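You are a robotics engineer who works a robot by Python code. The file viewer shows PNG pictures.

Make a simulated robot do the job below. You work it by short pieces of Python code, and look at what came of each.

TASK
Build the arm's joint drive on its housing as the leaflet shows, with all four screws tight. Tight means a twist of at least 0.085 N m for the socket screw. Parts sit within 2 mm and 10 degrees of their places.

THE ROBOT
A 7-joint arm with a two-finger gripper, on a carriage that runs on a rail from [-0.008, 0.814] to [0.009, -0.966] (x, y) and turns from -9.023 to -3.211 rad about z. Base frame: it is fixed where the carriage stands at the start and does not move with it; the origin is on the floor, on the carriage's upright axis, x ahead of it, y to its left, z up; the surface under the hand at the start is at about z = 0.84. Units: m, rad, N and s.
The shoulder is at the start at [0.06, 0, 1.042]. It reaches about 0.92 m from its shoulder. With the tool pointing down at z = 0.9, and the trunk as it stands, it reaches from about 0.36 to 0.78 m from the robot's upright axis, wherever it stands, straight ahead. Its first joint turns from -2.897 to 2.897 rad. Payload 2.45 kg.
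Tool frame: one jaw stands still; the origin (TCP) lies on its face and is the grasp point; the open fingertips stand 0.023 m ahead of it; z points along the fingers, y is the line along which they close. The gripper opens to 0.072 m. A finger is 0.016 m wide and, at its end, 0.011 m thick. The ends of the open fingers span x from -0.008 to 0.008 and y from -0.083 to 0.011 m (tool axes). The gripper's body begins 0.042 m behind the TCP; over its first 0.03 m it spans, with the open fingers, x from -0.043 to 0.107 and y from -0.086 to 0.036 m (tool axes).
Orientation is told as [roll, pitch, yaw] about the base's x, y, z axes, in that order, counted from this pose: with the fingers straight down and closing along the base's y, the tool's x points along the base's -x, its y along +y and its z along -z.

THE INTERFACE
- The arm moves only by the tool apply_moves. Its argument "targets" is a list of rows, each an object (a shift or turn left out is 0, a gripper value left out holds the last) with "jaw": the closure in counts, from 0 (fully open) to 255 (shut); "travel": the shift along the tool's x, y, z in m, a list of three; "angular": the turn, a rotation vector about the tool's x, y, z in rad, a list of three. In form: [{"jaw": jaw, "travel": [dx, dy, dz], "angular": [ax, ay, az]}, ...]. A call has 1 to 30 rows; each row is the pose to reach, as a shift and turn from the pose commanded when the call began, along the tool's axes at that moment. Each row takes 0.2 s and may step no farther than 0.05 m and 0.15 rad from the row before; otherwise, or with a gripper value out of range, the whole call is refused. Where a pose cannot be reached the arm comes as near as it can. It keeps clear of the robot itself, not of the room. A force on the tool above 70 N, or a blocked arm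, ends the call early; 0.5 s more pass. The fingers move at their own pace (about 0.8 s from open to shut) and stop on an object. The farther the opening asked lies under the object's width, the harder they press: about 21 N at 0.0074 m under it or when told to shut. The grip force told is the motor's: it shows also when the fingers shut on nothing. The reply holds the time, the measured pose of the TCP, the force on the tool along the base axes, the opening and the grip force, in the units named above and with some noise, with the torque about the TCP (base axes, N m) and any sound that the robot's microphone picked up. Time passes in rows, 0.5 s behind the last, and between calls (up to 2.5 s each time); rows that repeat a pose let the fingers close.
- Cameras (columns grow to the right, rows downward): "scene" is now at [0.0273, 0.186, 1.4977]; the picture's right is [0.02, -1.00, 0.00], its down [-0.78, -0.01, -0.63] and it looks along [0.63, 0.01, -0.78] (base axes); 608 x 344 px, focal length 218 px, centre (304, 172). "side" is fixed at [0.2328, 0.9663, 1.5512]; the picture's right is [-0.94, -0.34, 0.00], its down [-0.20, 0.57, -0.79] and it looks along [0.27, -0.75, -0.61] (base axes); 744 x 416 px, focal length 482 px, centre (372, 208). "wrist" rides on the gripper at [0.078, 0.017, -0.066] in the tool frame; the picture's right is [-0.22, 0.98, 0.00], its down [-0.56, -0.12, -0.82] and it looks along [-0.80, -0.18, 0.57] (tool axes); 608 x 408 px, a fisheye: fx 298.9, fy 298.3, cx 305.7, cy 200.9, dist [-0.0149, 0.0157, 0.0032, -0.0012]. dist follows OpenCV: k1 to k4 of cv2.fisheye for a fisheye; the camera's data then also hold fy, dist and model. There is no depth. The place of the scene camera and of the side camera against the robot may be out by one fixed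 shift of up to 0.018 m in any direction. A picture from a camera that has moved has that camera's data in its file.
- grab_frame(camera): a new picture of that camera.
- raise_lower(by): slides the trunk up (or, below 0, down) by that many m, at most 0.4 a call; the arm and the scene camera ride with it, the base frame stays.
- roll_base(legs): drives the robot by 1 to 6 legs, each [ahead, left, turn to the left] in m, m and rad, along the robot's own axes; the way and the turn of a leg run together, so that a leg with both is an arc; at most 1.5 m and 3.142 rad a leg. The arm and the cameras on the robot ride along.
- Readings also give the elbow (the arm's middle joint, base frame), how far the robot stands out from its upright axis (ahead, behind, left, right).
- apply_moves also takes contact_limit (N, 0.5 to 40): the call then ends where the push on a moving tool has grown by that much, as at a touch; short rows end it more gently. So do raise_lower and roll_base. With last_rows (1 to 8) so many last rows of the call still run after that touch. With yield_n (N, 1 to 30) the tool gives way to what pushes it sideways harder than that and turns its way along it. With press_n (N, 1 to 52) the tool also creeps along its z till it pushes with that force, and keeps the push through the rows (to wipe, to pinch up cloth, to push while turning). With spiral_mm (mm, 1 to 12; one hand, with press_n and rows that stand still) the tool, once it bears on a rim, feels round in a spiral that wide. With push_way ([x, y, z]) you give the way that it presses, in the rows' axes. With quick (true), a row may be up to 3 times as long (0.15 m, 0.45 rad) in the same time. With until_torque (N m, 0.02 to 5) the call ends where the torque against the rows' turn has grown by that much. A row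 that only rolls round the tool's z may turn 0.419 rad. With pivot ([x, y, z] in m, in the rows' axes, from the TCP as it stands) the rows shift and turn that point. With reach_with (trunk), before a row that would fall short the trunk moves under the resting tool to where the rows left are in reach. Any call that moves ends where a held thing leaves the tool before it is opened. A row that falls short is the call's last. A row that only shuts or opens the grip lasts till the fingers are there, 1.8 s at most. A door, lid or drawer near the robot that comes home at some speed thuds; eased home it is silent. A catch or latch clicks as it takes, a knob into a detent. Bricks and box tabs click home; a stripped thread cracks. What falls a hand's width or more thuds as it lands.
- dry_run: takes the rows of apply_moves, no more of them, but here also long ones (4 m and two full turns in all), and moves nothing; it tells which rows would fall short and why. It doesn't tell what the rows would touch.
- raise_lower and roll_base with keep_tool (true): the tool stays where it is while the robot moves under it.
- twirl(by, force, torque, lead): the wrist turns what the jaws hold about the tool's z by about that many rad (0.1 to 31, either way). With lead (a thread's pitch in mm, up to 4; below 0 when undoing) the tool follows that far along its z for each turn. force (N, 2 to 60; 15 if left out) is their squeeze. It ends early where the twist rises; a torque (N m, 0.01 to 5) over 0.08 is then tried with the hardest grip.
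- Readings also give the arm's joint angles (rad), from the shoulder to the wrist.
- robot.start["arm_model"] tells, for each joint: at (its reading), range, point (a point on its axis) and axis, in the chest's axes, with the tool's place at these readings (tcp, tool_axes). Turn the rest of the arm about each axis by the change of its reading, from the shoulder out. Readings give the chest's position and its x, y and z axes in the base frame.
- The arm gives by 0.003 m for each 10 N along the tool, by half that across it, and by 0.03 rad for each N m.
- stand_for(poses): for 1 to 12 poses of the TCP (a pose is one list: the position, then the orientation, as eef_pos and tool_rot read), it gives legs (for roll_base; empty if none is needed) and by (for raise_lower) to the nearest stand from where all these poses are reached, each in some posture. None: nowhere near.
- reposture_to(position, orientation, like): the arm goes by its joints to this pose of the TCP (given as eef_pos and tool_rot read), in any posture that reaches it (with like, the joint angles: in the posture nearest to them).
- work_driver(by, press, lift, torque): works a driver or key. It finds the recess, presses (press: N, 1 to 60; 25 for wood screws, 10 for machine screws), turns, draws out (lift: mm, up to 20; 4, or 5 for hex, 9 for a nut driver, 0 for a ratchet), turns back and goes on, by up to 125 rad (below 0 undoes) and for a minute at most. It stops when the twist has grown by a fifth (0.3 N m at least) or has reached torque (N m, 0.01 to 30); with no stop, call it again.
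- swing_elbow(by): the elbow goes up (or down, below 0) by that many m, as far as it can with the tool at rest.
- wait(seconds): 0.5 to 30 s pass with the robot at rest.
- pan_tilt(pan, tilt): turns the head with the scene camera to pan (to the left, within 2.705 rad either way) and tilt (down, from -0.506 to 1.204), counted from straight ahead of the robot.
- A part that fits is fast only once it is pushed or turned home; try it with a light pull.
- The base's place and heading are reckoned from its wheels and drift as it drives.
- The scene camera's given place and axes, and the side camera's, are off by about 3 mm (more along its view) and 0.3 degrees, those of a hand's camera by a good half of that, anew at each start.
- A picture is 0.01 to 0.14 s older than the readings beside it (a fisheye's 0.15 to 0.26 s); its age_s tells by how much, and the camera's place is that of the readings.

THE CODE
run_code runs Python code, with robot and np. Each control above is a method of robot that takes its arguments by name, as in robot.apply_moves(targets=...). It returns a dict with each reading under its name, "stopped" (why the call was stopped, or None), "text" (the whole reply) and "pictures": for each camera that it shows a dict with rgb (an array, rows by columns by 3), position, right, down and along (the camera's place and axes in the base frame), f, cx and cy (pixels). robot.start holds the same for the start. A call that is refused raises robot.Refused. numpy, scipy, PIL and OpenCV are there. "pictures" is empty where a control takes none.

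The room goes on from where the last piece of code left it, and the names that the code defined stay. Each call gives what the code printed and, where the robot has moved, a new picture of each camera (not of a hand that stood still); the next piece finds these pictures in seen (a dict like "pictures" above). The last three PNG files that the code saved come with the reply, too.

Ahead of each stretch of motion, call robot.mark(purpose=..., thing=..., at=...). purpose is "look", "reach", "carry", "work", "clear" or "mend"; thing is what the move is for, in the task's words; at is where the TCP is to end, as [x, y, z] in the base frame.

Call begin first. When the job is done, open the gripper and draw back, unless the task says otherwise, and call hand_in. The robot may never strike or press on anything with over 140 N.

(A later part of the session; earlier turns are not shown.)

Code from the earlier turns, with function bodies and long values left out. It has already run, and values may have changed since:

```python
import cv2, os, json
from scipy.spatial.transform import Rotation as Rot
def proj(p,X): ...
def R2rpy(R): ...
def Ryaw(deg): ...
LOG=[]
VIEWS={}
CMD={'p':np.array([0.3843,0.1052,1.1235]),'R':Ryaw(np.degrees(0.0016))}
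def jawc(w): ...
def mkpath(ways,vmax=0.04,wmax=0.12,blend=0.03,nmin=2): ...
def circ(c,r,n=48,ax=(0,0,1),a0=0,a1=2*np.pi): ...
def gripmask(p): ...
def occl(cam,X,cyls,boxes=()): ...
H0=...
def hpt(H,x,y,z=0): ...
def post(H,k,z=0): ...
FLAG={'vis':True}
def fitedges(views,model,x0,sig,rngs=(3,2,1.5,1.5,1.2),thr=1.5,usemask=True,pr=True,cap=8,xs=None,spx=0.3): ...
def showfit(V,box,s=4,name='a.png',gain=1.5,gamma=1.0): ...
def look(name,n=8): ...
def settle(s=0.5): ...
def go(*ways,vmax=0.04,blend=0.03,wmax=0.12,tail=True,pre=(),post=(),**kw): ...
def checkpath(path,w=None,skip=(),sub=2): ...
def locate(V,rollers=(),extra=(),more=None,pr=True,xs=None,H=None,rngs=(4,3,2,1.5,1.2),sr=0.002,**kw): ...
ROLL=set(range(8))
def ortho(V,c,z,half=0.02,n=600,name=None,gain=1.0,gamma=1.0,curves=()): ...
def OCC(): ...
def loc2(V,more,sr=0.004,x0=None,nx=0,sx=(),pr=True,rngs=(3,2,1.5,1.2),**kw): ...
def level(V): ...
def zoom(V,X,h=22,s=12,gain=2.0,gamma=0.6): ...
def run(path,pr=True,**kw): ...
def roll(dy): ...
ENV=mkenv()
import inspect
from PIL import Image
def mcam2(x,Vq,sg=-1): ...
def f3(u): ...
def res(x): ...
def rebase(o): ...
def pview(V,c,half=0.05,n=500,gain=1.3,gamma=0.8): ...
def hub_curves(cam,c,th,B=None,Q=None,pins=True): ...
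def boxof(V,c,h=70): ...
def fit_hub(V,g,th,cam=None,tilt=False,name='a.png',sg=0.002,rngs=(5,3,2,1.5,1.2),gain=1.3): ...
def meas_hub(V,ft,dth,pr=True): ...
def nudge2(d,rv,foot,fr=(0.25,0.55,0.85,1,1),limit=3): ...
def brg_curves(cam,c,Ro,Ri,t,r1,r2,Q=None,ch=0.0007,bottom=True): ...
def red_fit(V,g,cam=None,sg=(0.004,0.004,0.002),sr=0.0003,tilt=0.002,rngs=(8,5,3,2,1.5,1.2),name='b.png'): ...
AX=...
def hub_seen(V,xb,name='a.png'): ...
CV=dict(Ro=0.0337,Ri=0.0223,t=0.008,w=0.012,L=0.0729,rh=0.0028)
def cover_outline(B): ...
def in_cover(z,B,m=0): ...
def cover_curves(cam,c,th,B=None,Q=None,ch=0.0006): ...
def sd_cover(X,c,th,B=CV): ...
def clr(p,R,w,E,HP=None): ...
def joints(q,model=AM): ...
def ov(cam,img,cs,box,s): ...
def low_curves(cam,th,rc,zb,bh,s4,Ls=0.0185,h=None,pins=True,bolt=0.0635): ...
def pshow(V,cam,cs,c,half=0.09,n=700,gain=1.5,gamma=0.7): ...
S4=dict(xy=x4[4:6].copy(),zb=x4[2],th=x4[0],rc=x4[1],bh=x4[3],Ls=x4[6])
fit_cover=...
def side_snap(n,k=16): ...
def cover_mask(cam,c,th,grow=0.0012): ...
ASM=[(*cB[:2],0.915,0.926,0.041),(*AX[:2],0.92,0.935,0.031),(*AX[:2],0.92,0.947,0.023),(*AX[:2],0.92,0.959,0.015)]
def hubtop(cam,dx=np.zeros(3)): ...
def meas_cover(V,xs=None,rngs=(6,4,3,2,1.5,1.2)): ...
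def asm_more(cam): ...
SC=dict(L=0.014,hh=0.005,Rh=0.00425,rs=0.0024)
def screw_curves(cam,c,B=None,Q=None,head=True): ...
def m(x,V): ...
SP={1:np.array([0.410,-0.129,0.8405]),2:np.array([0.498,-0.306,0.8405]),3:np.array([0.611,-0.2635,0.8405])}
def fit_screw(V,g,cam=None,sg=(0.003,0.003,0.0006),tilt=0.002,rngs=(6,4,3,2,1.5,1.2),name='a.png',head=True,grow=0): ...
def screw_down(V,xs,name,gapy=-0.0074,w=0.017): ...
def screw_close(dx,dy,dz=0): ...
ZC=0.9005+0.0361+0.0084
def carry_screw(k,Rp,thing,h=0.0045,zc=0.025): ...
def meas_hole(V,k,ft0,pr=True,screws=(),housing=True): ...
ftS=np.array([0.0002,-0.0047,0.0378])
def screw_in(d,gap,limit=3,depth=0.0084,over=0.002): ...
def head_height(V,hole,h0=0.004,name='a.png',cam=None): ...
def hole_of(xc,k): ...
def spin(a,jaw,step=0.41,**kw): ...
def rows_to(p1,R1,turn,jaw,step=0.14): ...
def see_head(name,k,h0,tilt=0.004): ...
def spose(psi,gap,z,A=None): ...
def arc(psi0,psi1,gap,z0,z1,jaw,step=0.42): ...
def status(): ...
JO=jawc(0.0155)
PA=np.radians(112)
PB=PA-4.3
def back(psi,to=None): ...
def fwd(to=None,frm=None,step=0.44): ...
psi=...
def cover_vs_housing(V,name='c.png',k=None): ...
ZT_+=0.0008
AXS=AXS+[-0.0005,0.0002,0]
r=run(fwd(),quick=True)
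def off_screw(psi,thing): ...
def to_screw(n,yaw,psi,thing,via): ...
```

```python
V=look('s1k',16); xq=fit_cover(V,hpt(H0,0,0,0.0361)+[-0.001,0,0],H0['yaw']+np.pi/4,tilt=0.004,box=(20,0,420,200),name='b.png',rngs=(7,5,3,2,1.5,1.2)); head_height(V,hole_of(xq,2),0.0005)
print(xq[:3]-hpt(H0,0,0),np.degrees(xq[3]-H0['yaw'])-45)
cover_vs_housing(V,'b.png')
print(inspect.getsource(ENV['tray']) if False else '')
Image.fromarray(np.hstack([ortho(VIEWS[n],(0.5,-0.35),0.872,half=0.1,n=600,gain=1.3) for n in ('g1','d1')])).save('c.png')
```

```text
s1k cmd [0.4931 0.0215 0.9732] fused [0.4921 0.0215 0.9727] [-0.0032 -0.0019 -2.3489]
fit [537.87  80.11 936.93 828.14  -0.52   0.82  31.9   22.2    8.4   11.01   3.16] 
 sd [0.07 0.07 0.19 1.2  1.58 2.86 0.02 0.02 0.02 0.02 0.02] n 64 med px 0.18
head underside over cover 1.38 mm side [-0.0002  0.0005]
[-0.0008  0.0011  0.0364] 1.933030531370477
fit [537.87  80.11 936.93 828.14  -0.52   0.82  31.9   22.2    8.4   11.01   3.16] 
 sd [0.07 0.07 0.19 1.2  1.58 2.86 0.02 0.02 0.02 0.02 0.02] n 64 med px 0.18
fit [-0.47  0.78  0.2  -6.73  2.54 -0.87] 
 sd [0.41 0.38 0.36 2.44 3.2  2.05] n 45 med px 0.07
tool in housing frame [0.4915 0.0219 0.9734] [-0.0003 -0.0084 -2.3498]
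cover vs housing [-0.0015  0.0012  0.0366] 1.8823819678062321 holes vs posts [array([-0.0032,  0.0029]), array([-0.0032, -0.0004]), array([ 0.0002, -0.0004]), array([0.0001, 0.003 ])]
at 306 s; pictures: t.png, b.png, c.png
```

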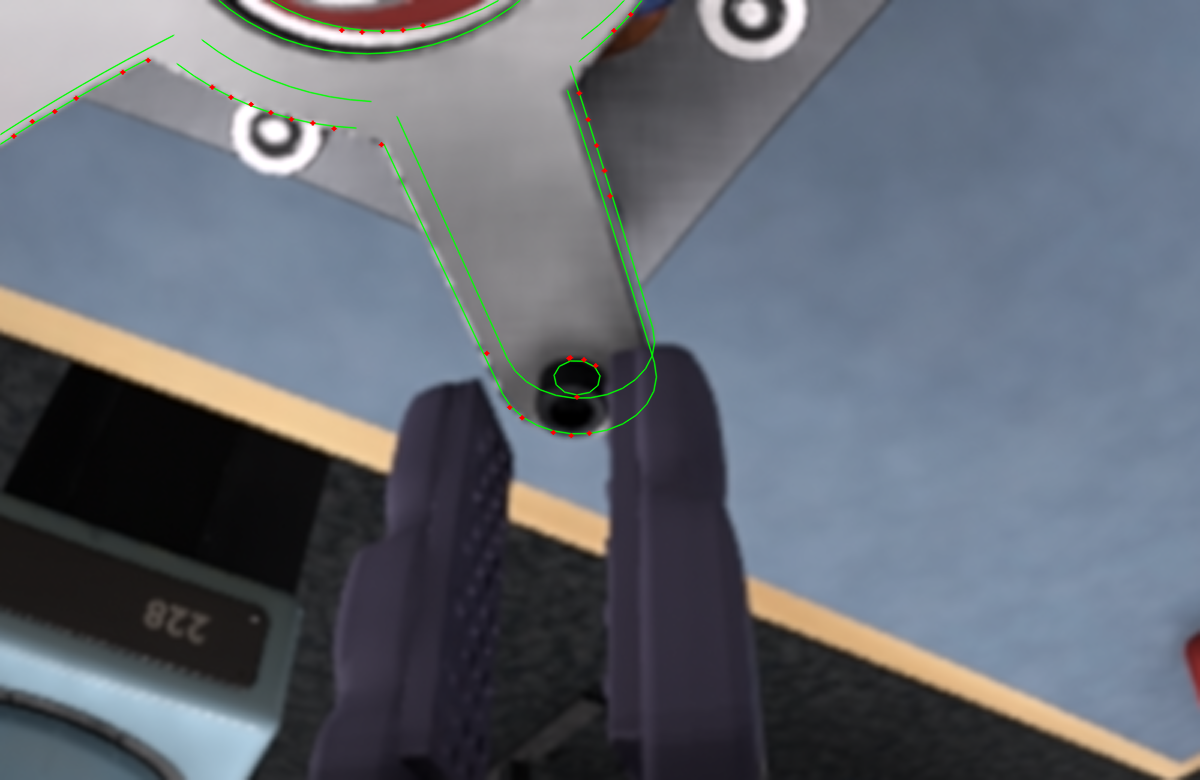

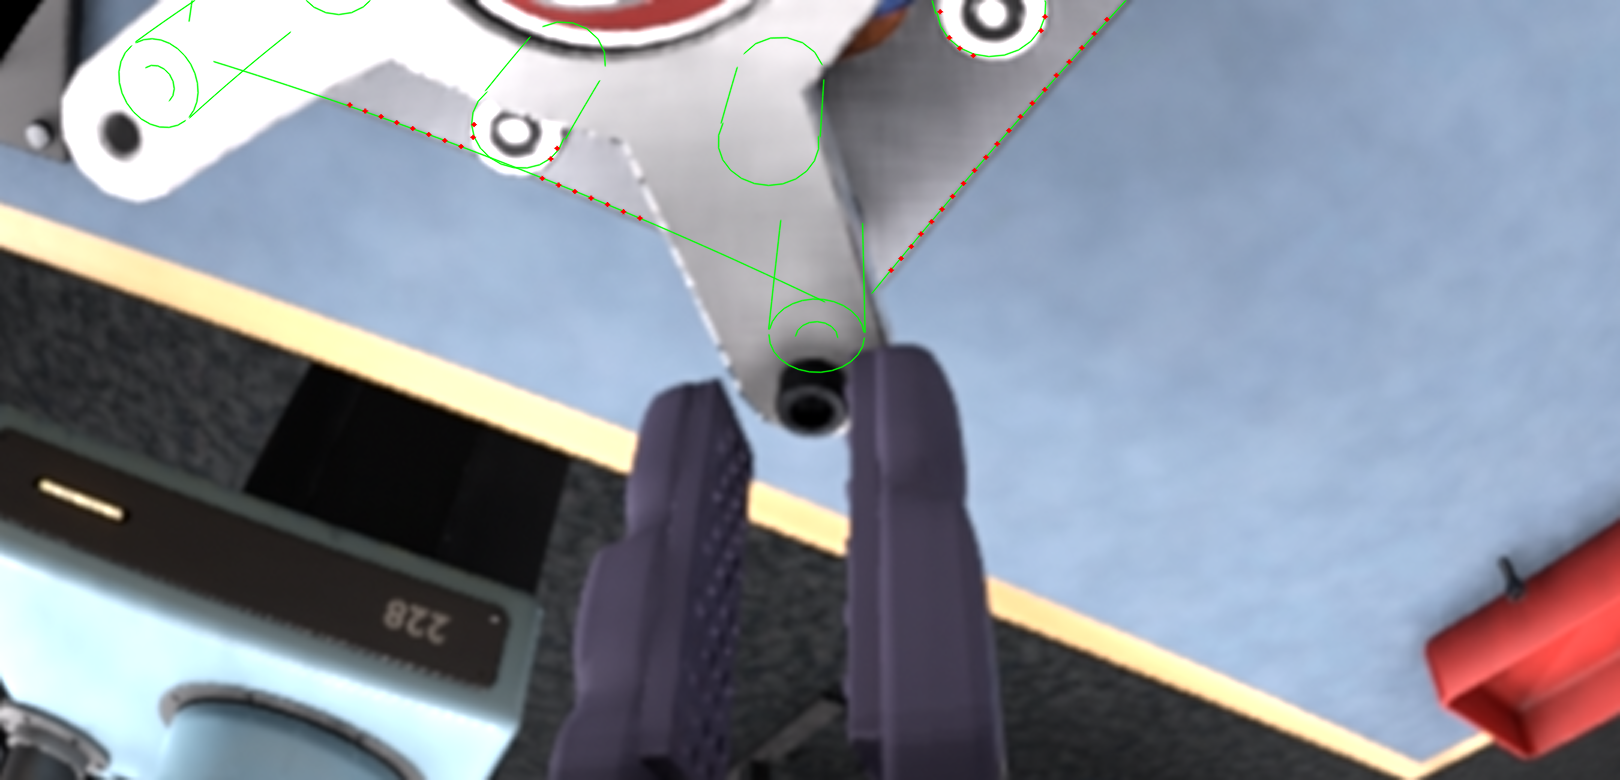

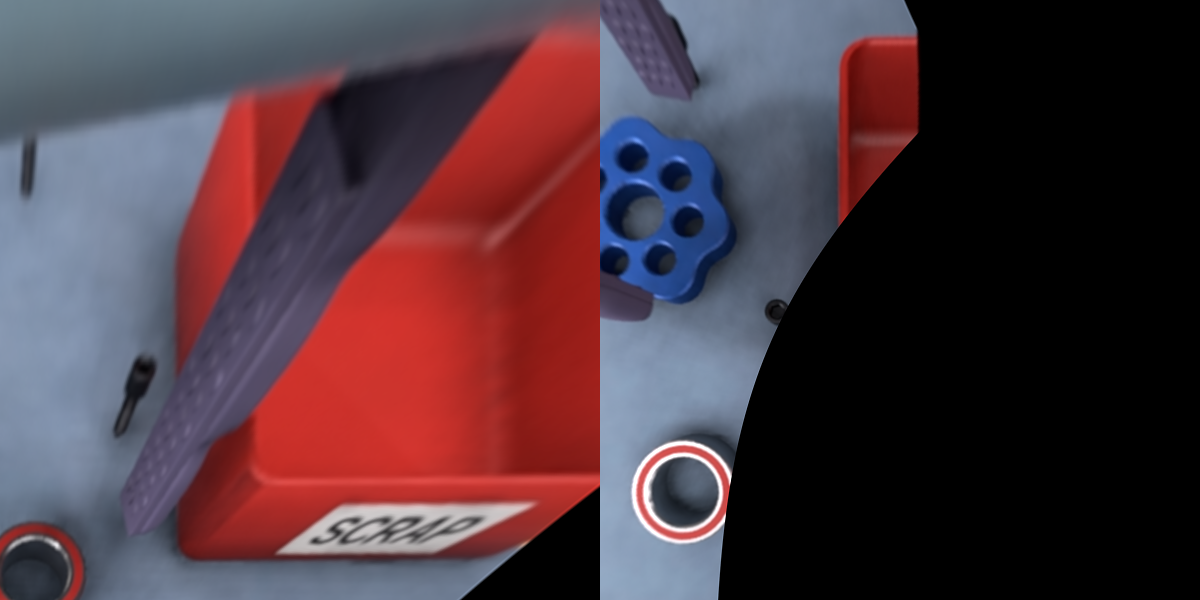

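```python
robot.mark(purpose='mend',thing='first screw, eased so that the cover can be lined up',at=list(spose(PB+1.2,0,ZT_)[0]))
AXS=AXS+[0.0003,0.0002,0]
path=[(*spose(PB,0.0002,ZT_),JO),(*spose(PB,0.0002,ZT_),255)]; r=run(path); status()
path=arc(PB,PB+0.14,0,ZT_,ZT_,255,step=0.07); r=run(path); status()
path=arc(PB+0.14,PB+1.2,0,ZT_,ZT_+0.0003,255,step=0.3); r=run(path+[path[-1]],quick=True); status()
to_screw(2,-75,PB+1.2,'second screw',None)
V=look('s2a',16); xs=fit_screw(V,SP[2],rngs=(8,6,4,3,2,1.5,1.2)); tp,tR=V['fp']; print(tR.T@(xs[:3]-tp))
```

```text
t 307.0 pos [0.4909, 0.0238, 0.9708] rot [-0.004, -0.004, -2.347] F [-3.0, -1.3, 1.5] T [-0.02, 0.06, -0.01] w 0.0087 20.9 STOP: 
q [-0.665, 0.977, -1.375, 2.028, 0.688, 1.384, 0.756] elbow [0.3508, 0.2959, 1.264] eef-cmd [-0.0005  0.0001 -0.0004]
t 308.1 pos [0.4927, 0.0246, 0.9709] rot [-0.007, 0.002, -2.207] F [-3.2, 3.4, 0.2] T [0.04, 0.08, -0.02] w 0.0087 21.9 STOP: 
q [-0.653, 0.944, -1.337, 2.025, 0.674, 1.346, 0.653] elbow [0.3492, 0.2879, 1.2721] eef-cmd [ 0.0011  0.0003 -0.0003]
t 309.3 pos [0.4917, 0.0281, 0.9708] rot [-0.004, -0.003, -1.147] F [-0.9, -1.4, 0.5] T [0.01, 0.03, 0.01] w 0.0087 21.1 STOP: 
q [-0.571, 0.742, -1.087, 2.03, 0.56, 1.072, -0.127] elbow [0.319, 0.2398, 1.3305] eef-cmd [-0.0004 -0.0005 -0.0007]
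t 310.2 pos [0.4966, 0.0291, 0.9711] rot [-0.004, -0.003, -1.149] F [0.4, 0.2, -0.4] T [0.03, 0.03, -0.01] w 0.0153 0.0 STOP: 
13
path clearance (5.4, 'mov', 'tray', 12, array([ 0.505, -0.304,  0.89 ]))
t 313.6 pos [0.505, -0.3046, 0.8898] rot [-0.006, 0.0, -1.309] F [-0.3, 0.1, 0.0] T [0.03, 0.0, -0.02] w 0.0168 0.0 STOP: 
t 314.1 pos [0.5048, -0.3045, 0.8898] rot [-0.006, 0.0, -1.308] F [-0.5, 0.4, -0.8] T [0.0, 0.0, 0.0] w 0.0168 0.0 STOP: 
   | mean force: [0.06, -0.63, 0.45]
q [0.293, 1.107, -0.89, 1.388, 0.545, 1.272, -0.379] elbow [0.4097, -0.0197, 1.2022] eef-cmd [-0.0005 -0.     -0.0002]
s2a cmd [ 0.5053 -0.3045  0.89  ] fused [ 0.5038 -0.3041  0.8896] [-0.0072  0.0003 -1.3102]
fit [ 499.93 -305.57  840.44   -0.1     0.79] 
 sd [0.06 0.38 0.5  1.98 1.95] n 26 med px 0.36
[-0.0005 -0.0038  0.0492]
at 314 s; pictures: scene, wrist, side, a.png
```

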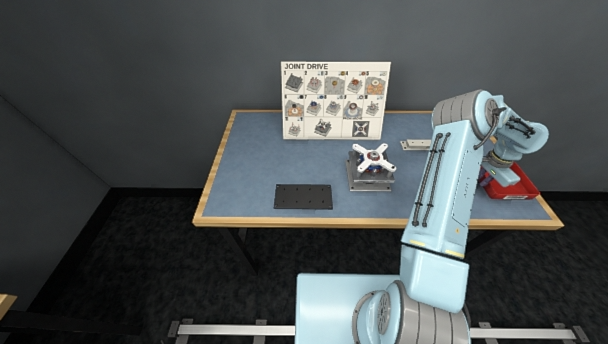

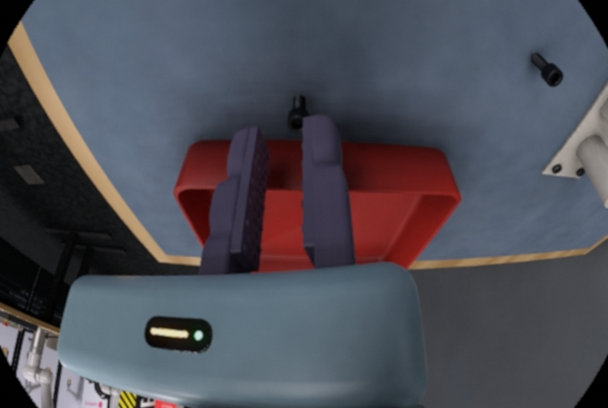

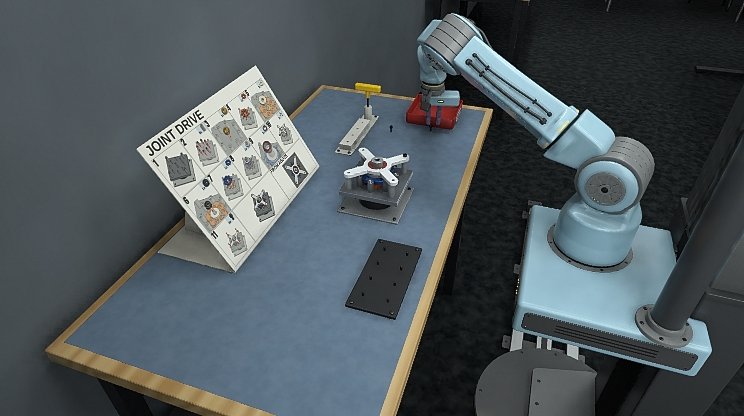

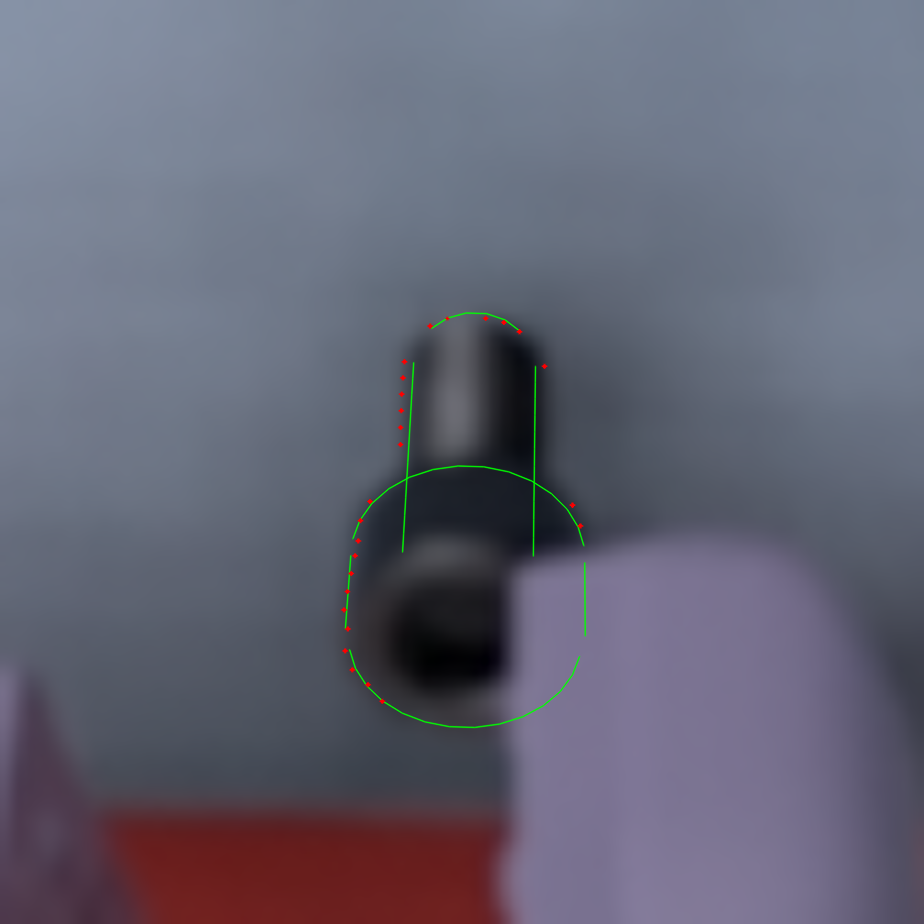

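```python
V,xs,ft=screw_down(V,xs,'s2b')
```

```text
d [ 0.0037  0.0001 -0.0112]
t 315.5 pos [0.5089, -0.3048, 0.8787] rot [-0.006, 0.0, -1.308] F [0.0, 0.3, 0.2] T [0.01, 0.0, -0.01] w 0.0168 0.0 STOP: 
t 316.0 pos [0.5088, -0.3049, 0.8786] rot [-0.006, 0.0, -1.308] F [0.6, 0.0, -0.8] T [0.02, 0.0, -0.01] w 0.0168 0.1 STOP: 
   | mean force: [-0.22, 0.06, -0.16]
s2b cmd [ 0.5089 -0.3044  0.8788] fused [ 0.5075 -0.3047  0.8785] [-0.0072  0.0003 -1.3108]
fit [ 500.5  -305.2   840.73   -0.23   -0.52] 
 sd [0.05 0.36 0.43 1.98 1.93] n 32 med px 0.36
tip in tool [ 0.0013 -0.0066  0.0379]
at 316 s; pictures: scene, wrist, side, a.png
```

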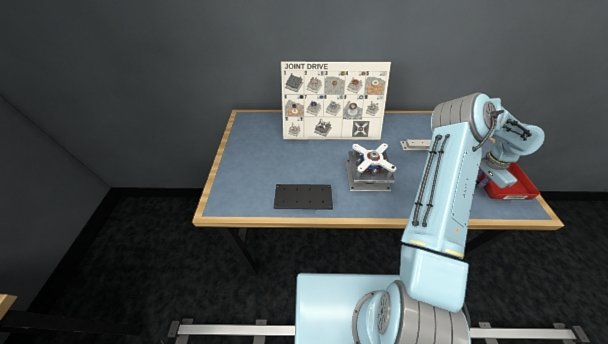

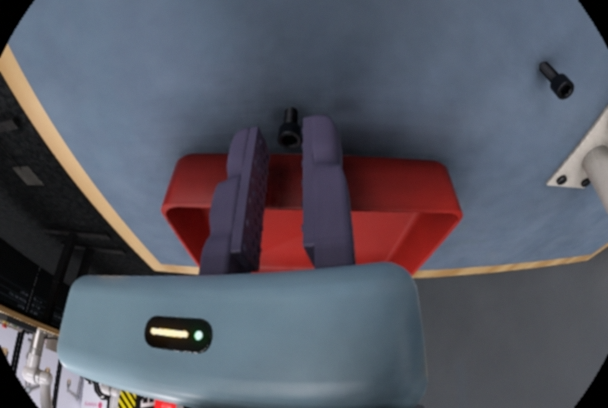

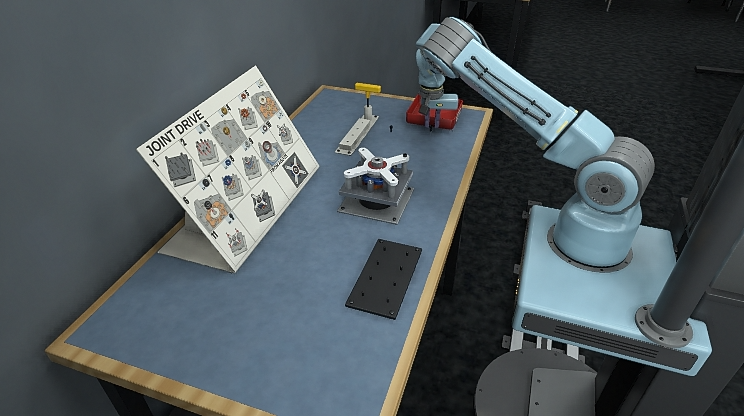

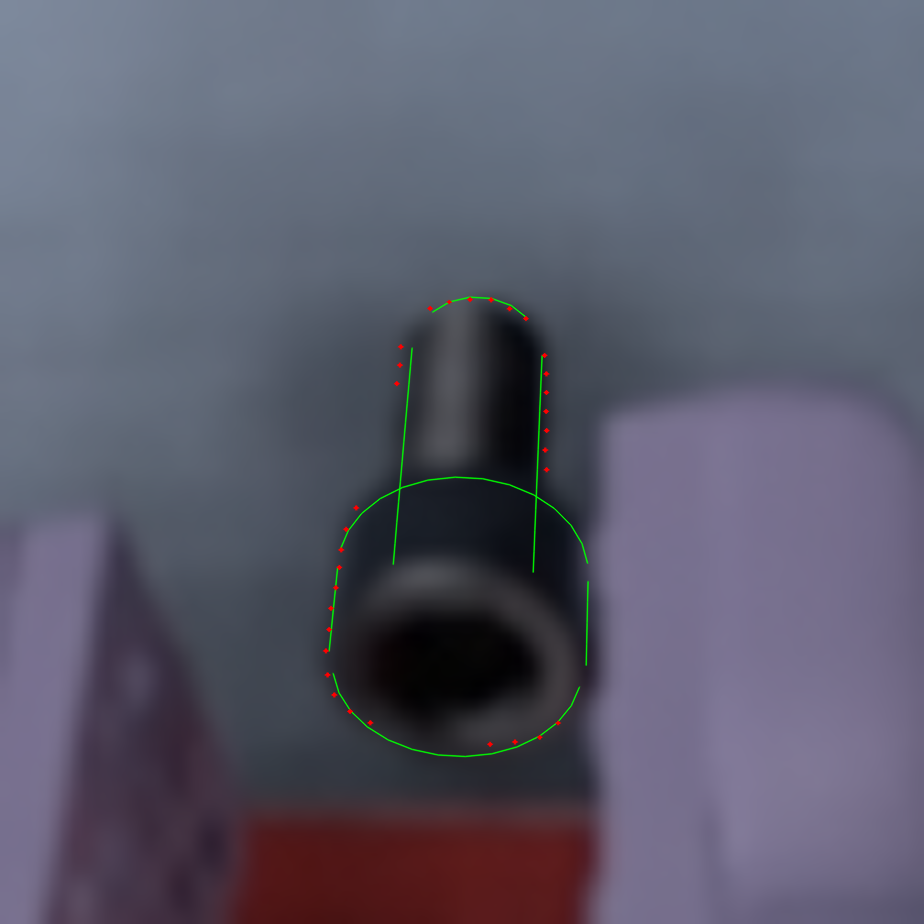

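```python
SC['rs']=0.00275
r=screw_close(0.0007,-0.0014,0.0)
def carry_screw(k,yaw0,yaw1,thing,off,h=0.0045,zc=0.028):
    Rp=Ryaw(yaw1); ph=np.r_[post(H0,k)[:2],ZC+h]+off-Rp@ftS; p0=CMD['p'].copy(); dxy=(ph-p0)*[1,1,0]; D=np.linalg.norm(dxy); u=dxy/D
    ways=[(p0+[0,0,0.05],Ryaw(yaw0+0.05*(yaw1-yaw0))),(np.r_[(p0+u*min(0.4*D,0.12))[:2],ph[2]+zc],Ryaw(yaw0+0.42*(yaw1-yaw0))),(ph-u*0.004+[0,0,zc-0.004],Rp),(ph,Rp)]
    path=mkpath(ways,vmax=0.04,blend=0.012,wmax=0.145); print(len(path)); c=checkpath(path,w=0.009,skip=('table','s1','s2','s3'))
    tips=np.array([st[0]+st[1]@ftS for st in path]); print('tip clearance',[round(1000*min(float(f(t[None])[0]) for n,f in ENV.items() if n not in ('table','s1','s2','s3'))) for t in tips])
    assert c>4
    robot.mark(purpose='carry',thing=thing,at=list(ph-[0,0,h+0.0085]))
    r=go(*ways,blend=0.012,wmax=0.145); settle(1.0); status()
ftS=np.array([0.0004,-0.0047,0.0378])
if 0.007<LOG[-1]['width']<0.0095:
    carry_screw(0,-75,120,'second screw',np.array([-0.0032,0.0028,0]))
    V=look('s2c',24)
```

```text
t 317.3 pos [0.5068, -0.3049, 0.8779] rot [-0.006, 0.0, -1.308] F [-0.5, 0.8, 0.8] T [-0.02, -0.02, 0.03] w 0.0084 20.7 STOP: 
   | mean force: [0.04, 0.03, 0.05]
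26
path clearance (7.0, 'mov', 'tray', 0, array([ 0.507, -0.304,  0.894]))
tip clearance [20, 23, 40, 57, 73, 89, 106, 122, 139, 156, 173, 184, 167, 146, 123, 100, 79, 58, 41, 31, 30, 30, 30, 29, 19, 5]
t 323.2 pos [0.5824, 0.1309, 0.9865] rot [0.003, -0.004, 2.09] F [-0.5, 0.6, -0.4] T [0.03, 0.0, -0.01] w 0.0084 21.0 STOP: 
t 324.2 pos [0.5826, 0.131, 0.987] rot [0.003, -0.002, 2.09] F [-0.6, 0.2, 0.3] T [0.0, -0.02, 0.0] w 0.0084 21.0 STOP: 
   | mean force: [0.12, -0.02, -0.2]
q [-0.075, 0.595, -0.066, 1.712, -0.211, 0.983, -2.36] elbow [0.3185, 0.1308, 1.358] eef-cmd [ 0.0003 -0.0008 -0.0003]
s2c cmd [0.5823 0.1318 0.9873] fused [0.5821 0.1315 0.9873] [ 0.0037 -0.0028  2.0873]
at 324 s; pictures: scene, wrist, side
```

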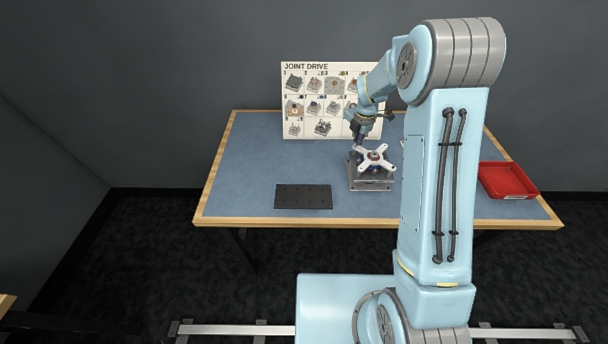

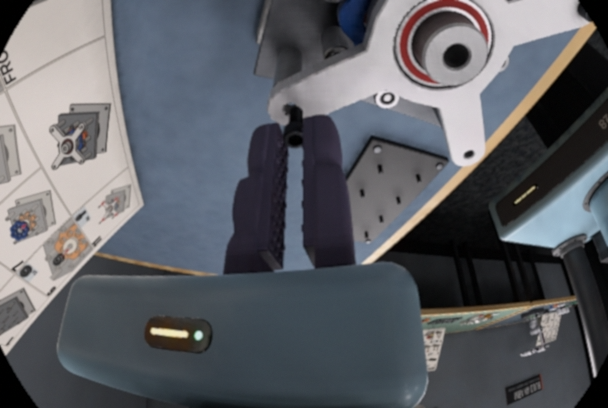

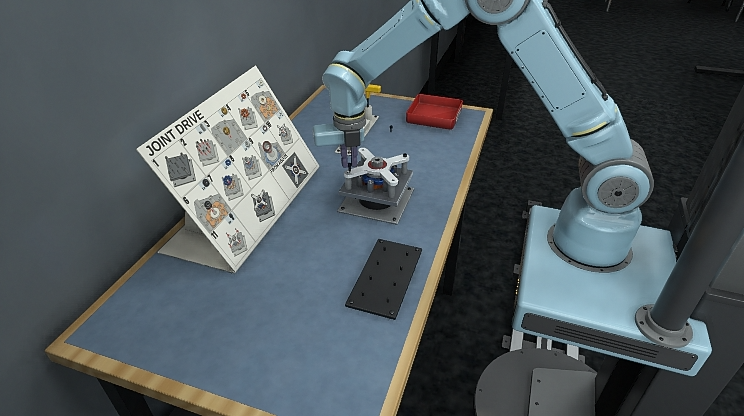

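```python
CST=dict(c=np.array([-0.0015,0.0012,0]),a=np.radians(1.8))
def meas_hole(V,k,ft0,pr=True,screws=(),box=(200,0,608,240)):
    tp,tR=V['fp']; G=dict(rgb=V['rgb']); gm=gripmask(G).copy()
    sil=np.vstack([proj(V,tp+circ(ft0-[0,0,z],r_+0.0006,16)@tR.T) for z,r_ in ((0,0.0026),(0.019,0.0046))]); cv2.fillConvexPoly(gm,cv2.convexHull(sil.round().astype(np.int32)),1)
    W_=dict(V); W_['gm']=gm
    bl=[(*AX[:2],0.94,0.9585,0.0155)]+[(*post(H0,j)[:2],0.94,0.952,0.006) for j in screws]
    def m(x,W_):
        cs=cover_curves(W_,x[:3],x[3],Q=Rot.from_rotvec([x[4],x[5],0]).as_matrix()); out=[]
        for i,(q,md,v_) in enumerate(cs):
            if i in (32,33): continue
            out.append((q,md,(occl(W_,q,bl)&(True if v_ is None else v_)) if FLAG['vis'] else None))
        return out
    xc=fitedges([W_],m,[*(hpt(H0,0,0,0.0361)+CST['c']),H0['yaw']+np.pi/4+CST['a'],0,0],[0.002,0.002,0.001,0.015,0.003,0.003],rngs=(5,3,2,1.5,1.2),thr=1.2,cap=8,pr=pr)
    showfit(W_,box,s=3,name='b.png',gain=1.1)
    h0=hole_of(xc,k)
    xh=fitedges([W_],lambda x,W_:[circ([x[0],x[1],h0[2]-0.0003],CV['rh'],28)],h0[:2],[0.0005,0.0005],rngs=(2,1.5,1.2),thr=1.2,cap=8,pr=False); hole=np.r_[xh,h0[2]]
    W2=dict(V); W2['gm']=cv2.erode(gripmask(G),np.ones((5,5),np.uint8))
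    def ms(x,W2):
        Qs=Rot.from_rotvec([x[3],x[4],0]).as_matrix()@Rot.from_rotvec(Rot.from_matrix(tR@CMD['R'].T).as_rotvec()*[1,1,0]).as_matrix()
        return screw_curves(W2,tp+tR@x[:3],Q=Qs)
    xs=fitedges([W2],ms,[*ft0,0,0],[0.001,0.0003,0.0003,0.01,0.01],rngs=(2,1.5,1.2,1.0),thr=1.5,cap=10,pr=pr)
    FLAG['info'].append((W2,0,proj(V,circ(hole-[0,0,0.0003],CV['rh'],28)),np.zeros((28,2)),np.zeros(28),np.zeros(28)))
    showfit(W2,(255,75,335,160),s=11,name='a.png',gain=1.1,gamma=0.7)
    print('cover-H0',xc[:3]-hpt(H0,0,0,0.0361),'ang',np.degrees(xc[3]-H0['yaw'])-45,'hole local corr',hole-h0,'\ntip in tool',xs[:3],'hole - tip',hole-(tp+tR@xs[:3]))
    return hole,xs[:3],xc
def post_seen(V,xc,k,box=(200,0,608,240)):
    V['gm']=gripmask(dict(rgb=V['rgb']))|cover_mask(V,xc[:3],xc[3]); V['gm'][100:150,280:310]=1
    locate(V,rollers=ROLL,xs=np.r_[0,0,0.9366-xc[2],0,0,0],rngs=(4,3,2,1.5,1.2),extra=ASM,more=asm_more); showfit(V,box,s=3,name='c.png'); V.pop('gm')
    tp,tR=V['fp']; tq,tQ=V['tool']; T=lambda p: tq+tQ@tR.T@(p-tp)
    print('cover vs housing',T(xc[:3])-hpt(H0,0,0),np.degrees(xc[3]+R2rpy(tQ)[2]-R2rpy(tR)[2]-H0['yaw'])-45,'holes vs posts',[(T(hole_of(xc,j))-post(H0,j))[:2].round(4) for j in range(4)],'fused-vis',tp-tq)
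    return (post(H0,k)-T(hole_of(xc,k)))*[1,1,0]
hole,fts,xc=meas_hole(V,0,ftS,screws=(2,)); dpost=post_seen(V,xc,0)
```

```text
fit [538.57  81.94 937.37 821.65   1.05  -1.27] 
 sd [0.07 0.07 0.12 1.1  1.57 1.52] n 92 med px 0.19
fit [ 1.01 -4.45 38.    4.45  2.12] 
 sd [0.25 0.08 0.27 8.65 5.88] n 22 med px 0.15
cover-H0 [-0.0001  0.0029  0.0008] ang 1.561188486426289 hole local corr [0.0003 0.0001 0.    ] 
tip in tool [ 0.001  -0.0044  0.038 ] hole - tip [ 0.0022  0.0026 -0.0034]
fit [-1.25 -2.54 -0.12  0.57  1.16 -4.61] 
 sd [0.29 0.29 0.28 1.76 1.63 1.27] n 61 med px 0.39
tool in housing frame [0.5811 0.1291 0.9872] [ 0.0045 -0.0039  2.0827]
cover vs housing [-0.0014  0.0008  0.0368] 1.2970577567361516 holes vs posts [array([-0.0026,  0.0019]), array([-0.0026, -0.0004]), array([-0.0002, -0.0004]), array([-0.0002,  0.0019])] fused-vis [0.001  0.0024 0.    ]
at 324 s; pictures: b.png, a.png, c.png
```

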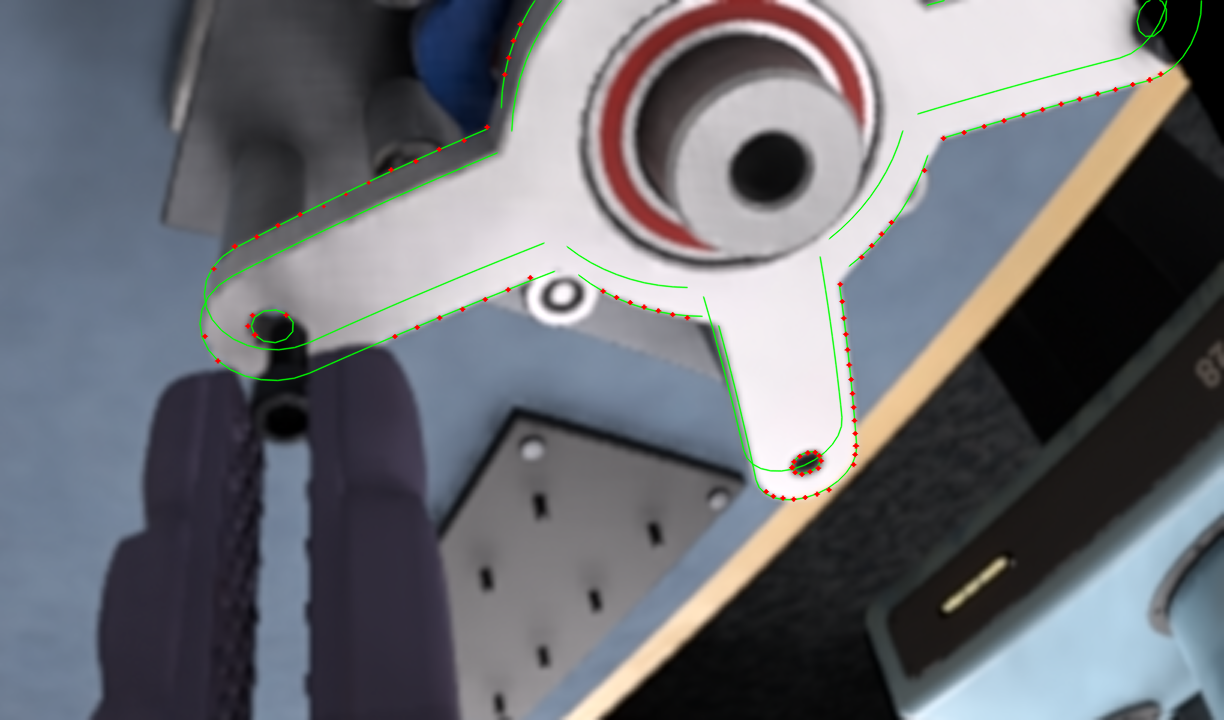

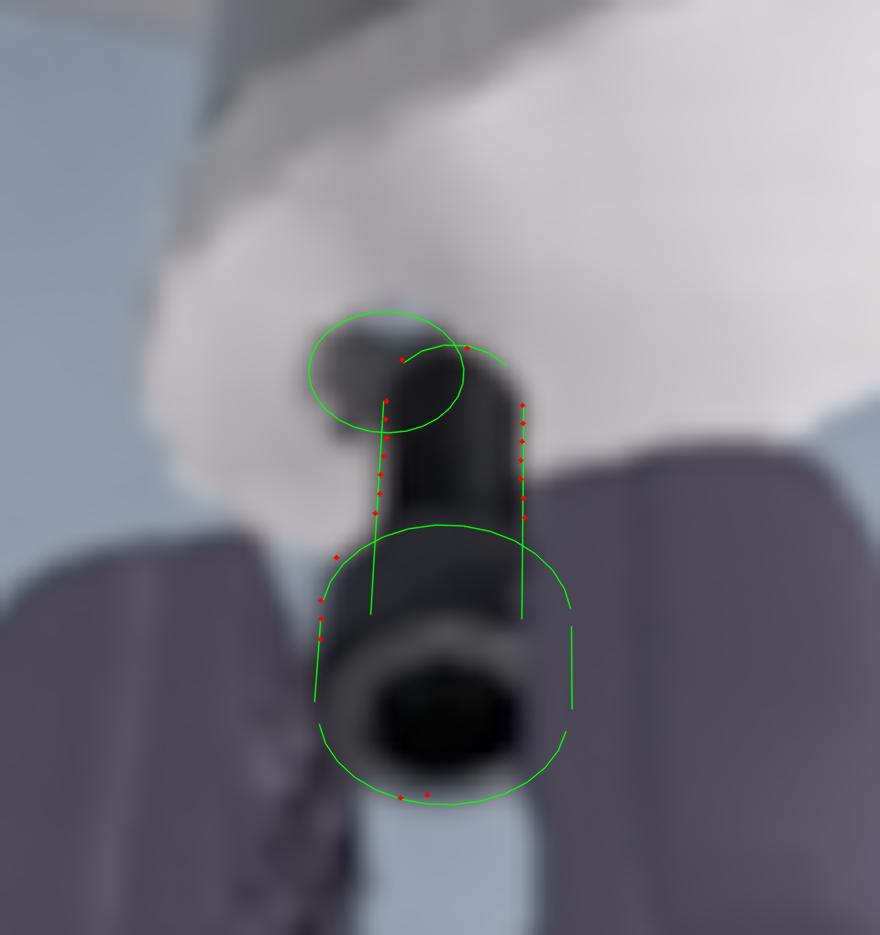

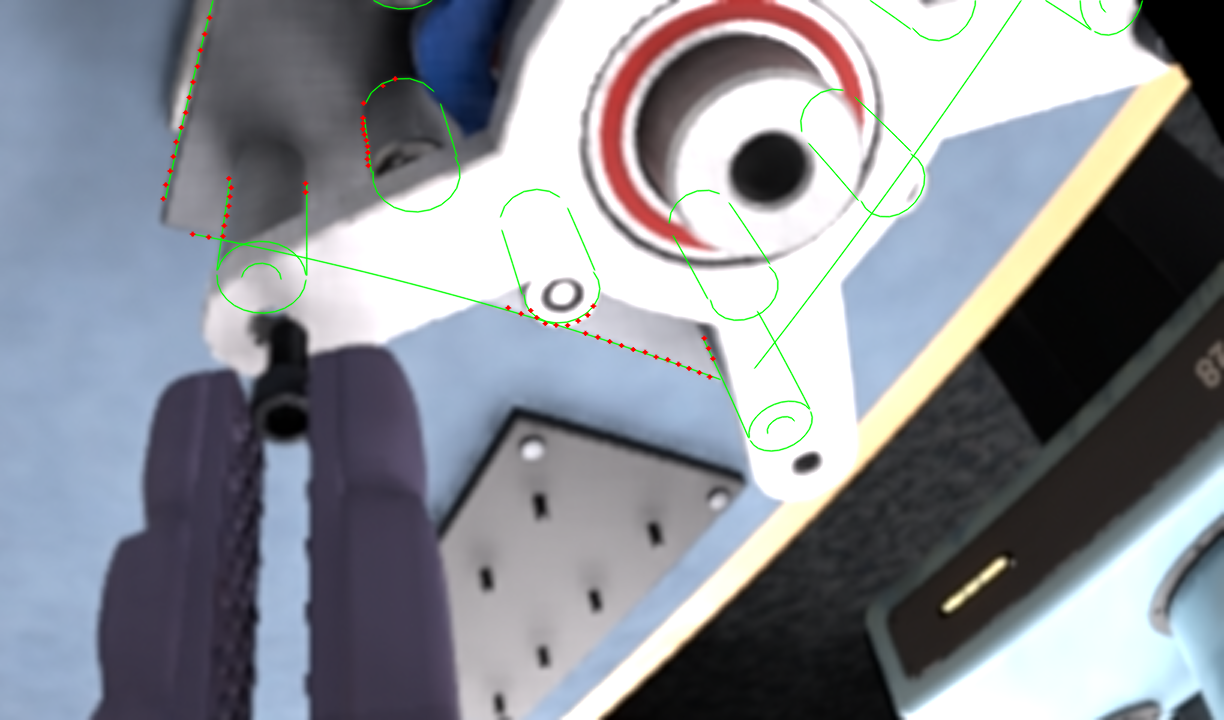

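```python
ftS=np.array([0.0008,-0.0045,0.038]); CST=dict(c=xc[:3]-hpt(H0,0,0,0.0361),a=xc[3]-H0['yaw']-np.pi/4)
tp,tR=V['fp']; d=hole-(tp+tR@ftS); print(d)
r=nudge2([d[0]*0.95,d[1]*0.95,-0.0014],[0,0,0],ftS,fr=(0.3,0.65,1,1)); settle(0.8)
V=look('s2d',24); hole,fts,xc=meas_hole(V,0,ftS,screws=(2,)); dpost=post_seen(V,xc,0); tp,tR=V['fp']; print(hole-(tp+tR@ftS))
```

```text
[ 0.0022  0.0024 -0.0034]
t 325.2 pos [0.5858, 0.1335, 0.9863] rot [0.005, -0.001, 2.088] F [-0.4, 0.9, 0.1] T [0.02, 0.01, 0.0] w 0.0084 20.6 STOP: 
t 326.0 pos [0.5857, 0.1334, 0.9862] rot [0.005, -0.001, 2.088] F [-0.2, 0.4, 0.6] T [0.0, -0.01, 0.0] w 0.0084 20.2 STOP: 
   | mean force: [0.06, 0.05, -0.08]
s2d cmd [0.5844 0.1341 0.9859] fused [0.5848 0.134  0.986 ] [ 0.0042 -0.0019  2.0867]
fit [538.18  81.28 937.41 821.88  -0.45  -0.75] 
 sd [0.08 0.07 0.13 1.15 1.59 1.56] n 91 med px 0.18
fit [ 1.15 -4.32 38.12  2.18  8.21] 
 sd [0.29 0.09 0.27 9.48 5.67] n 27 med px 0.14
cover-H0 [-0.0005  0.0023  0.0008] ang 1.5747429935815092 hole local corr [-0.0006  0.0005  0.    ] 
tip in tool [ 0.0012 -0.0043  0.0381] hole - tip [-0.0018  0.0001 -0.002 ]
fit [-1.09 -1.79 -0.04  0.56  0.28 -3.4 ] 
 sd [0.29 0.28 0.28 1.79 1.65 1.26] n 60 med px 0.28
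tool in housing frame [0.584  0.1324 0.986 ] [ 0.0042 -0.0025  2.0833]
cover vs housing [-0.0016  0.0008  0.0369] 1.3796648957418824 holes vs posts [array([-0.0028,  0.002 ]), array([-0.0028, -0.0005]), array([-0.0003, -0.0004]), array([-0.0003,  0.0021])] fused-vis [ 0.0008  0.0017 -0.    ]
[-0.0018 -0.0003 -0.0021]
at 326 s; pictures: scene, wrist, side, b.png, a.png, c.png
```

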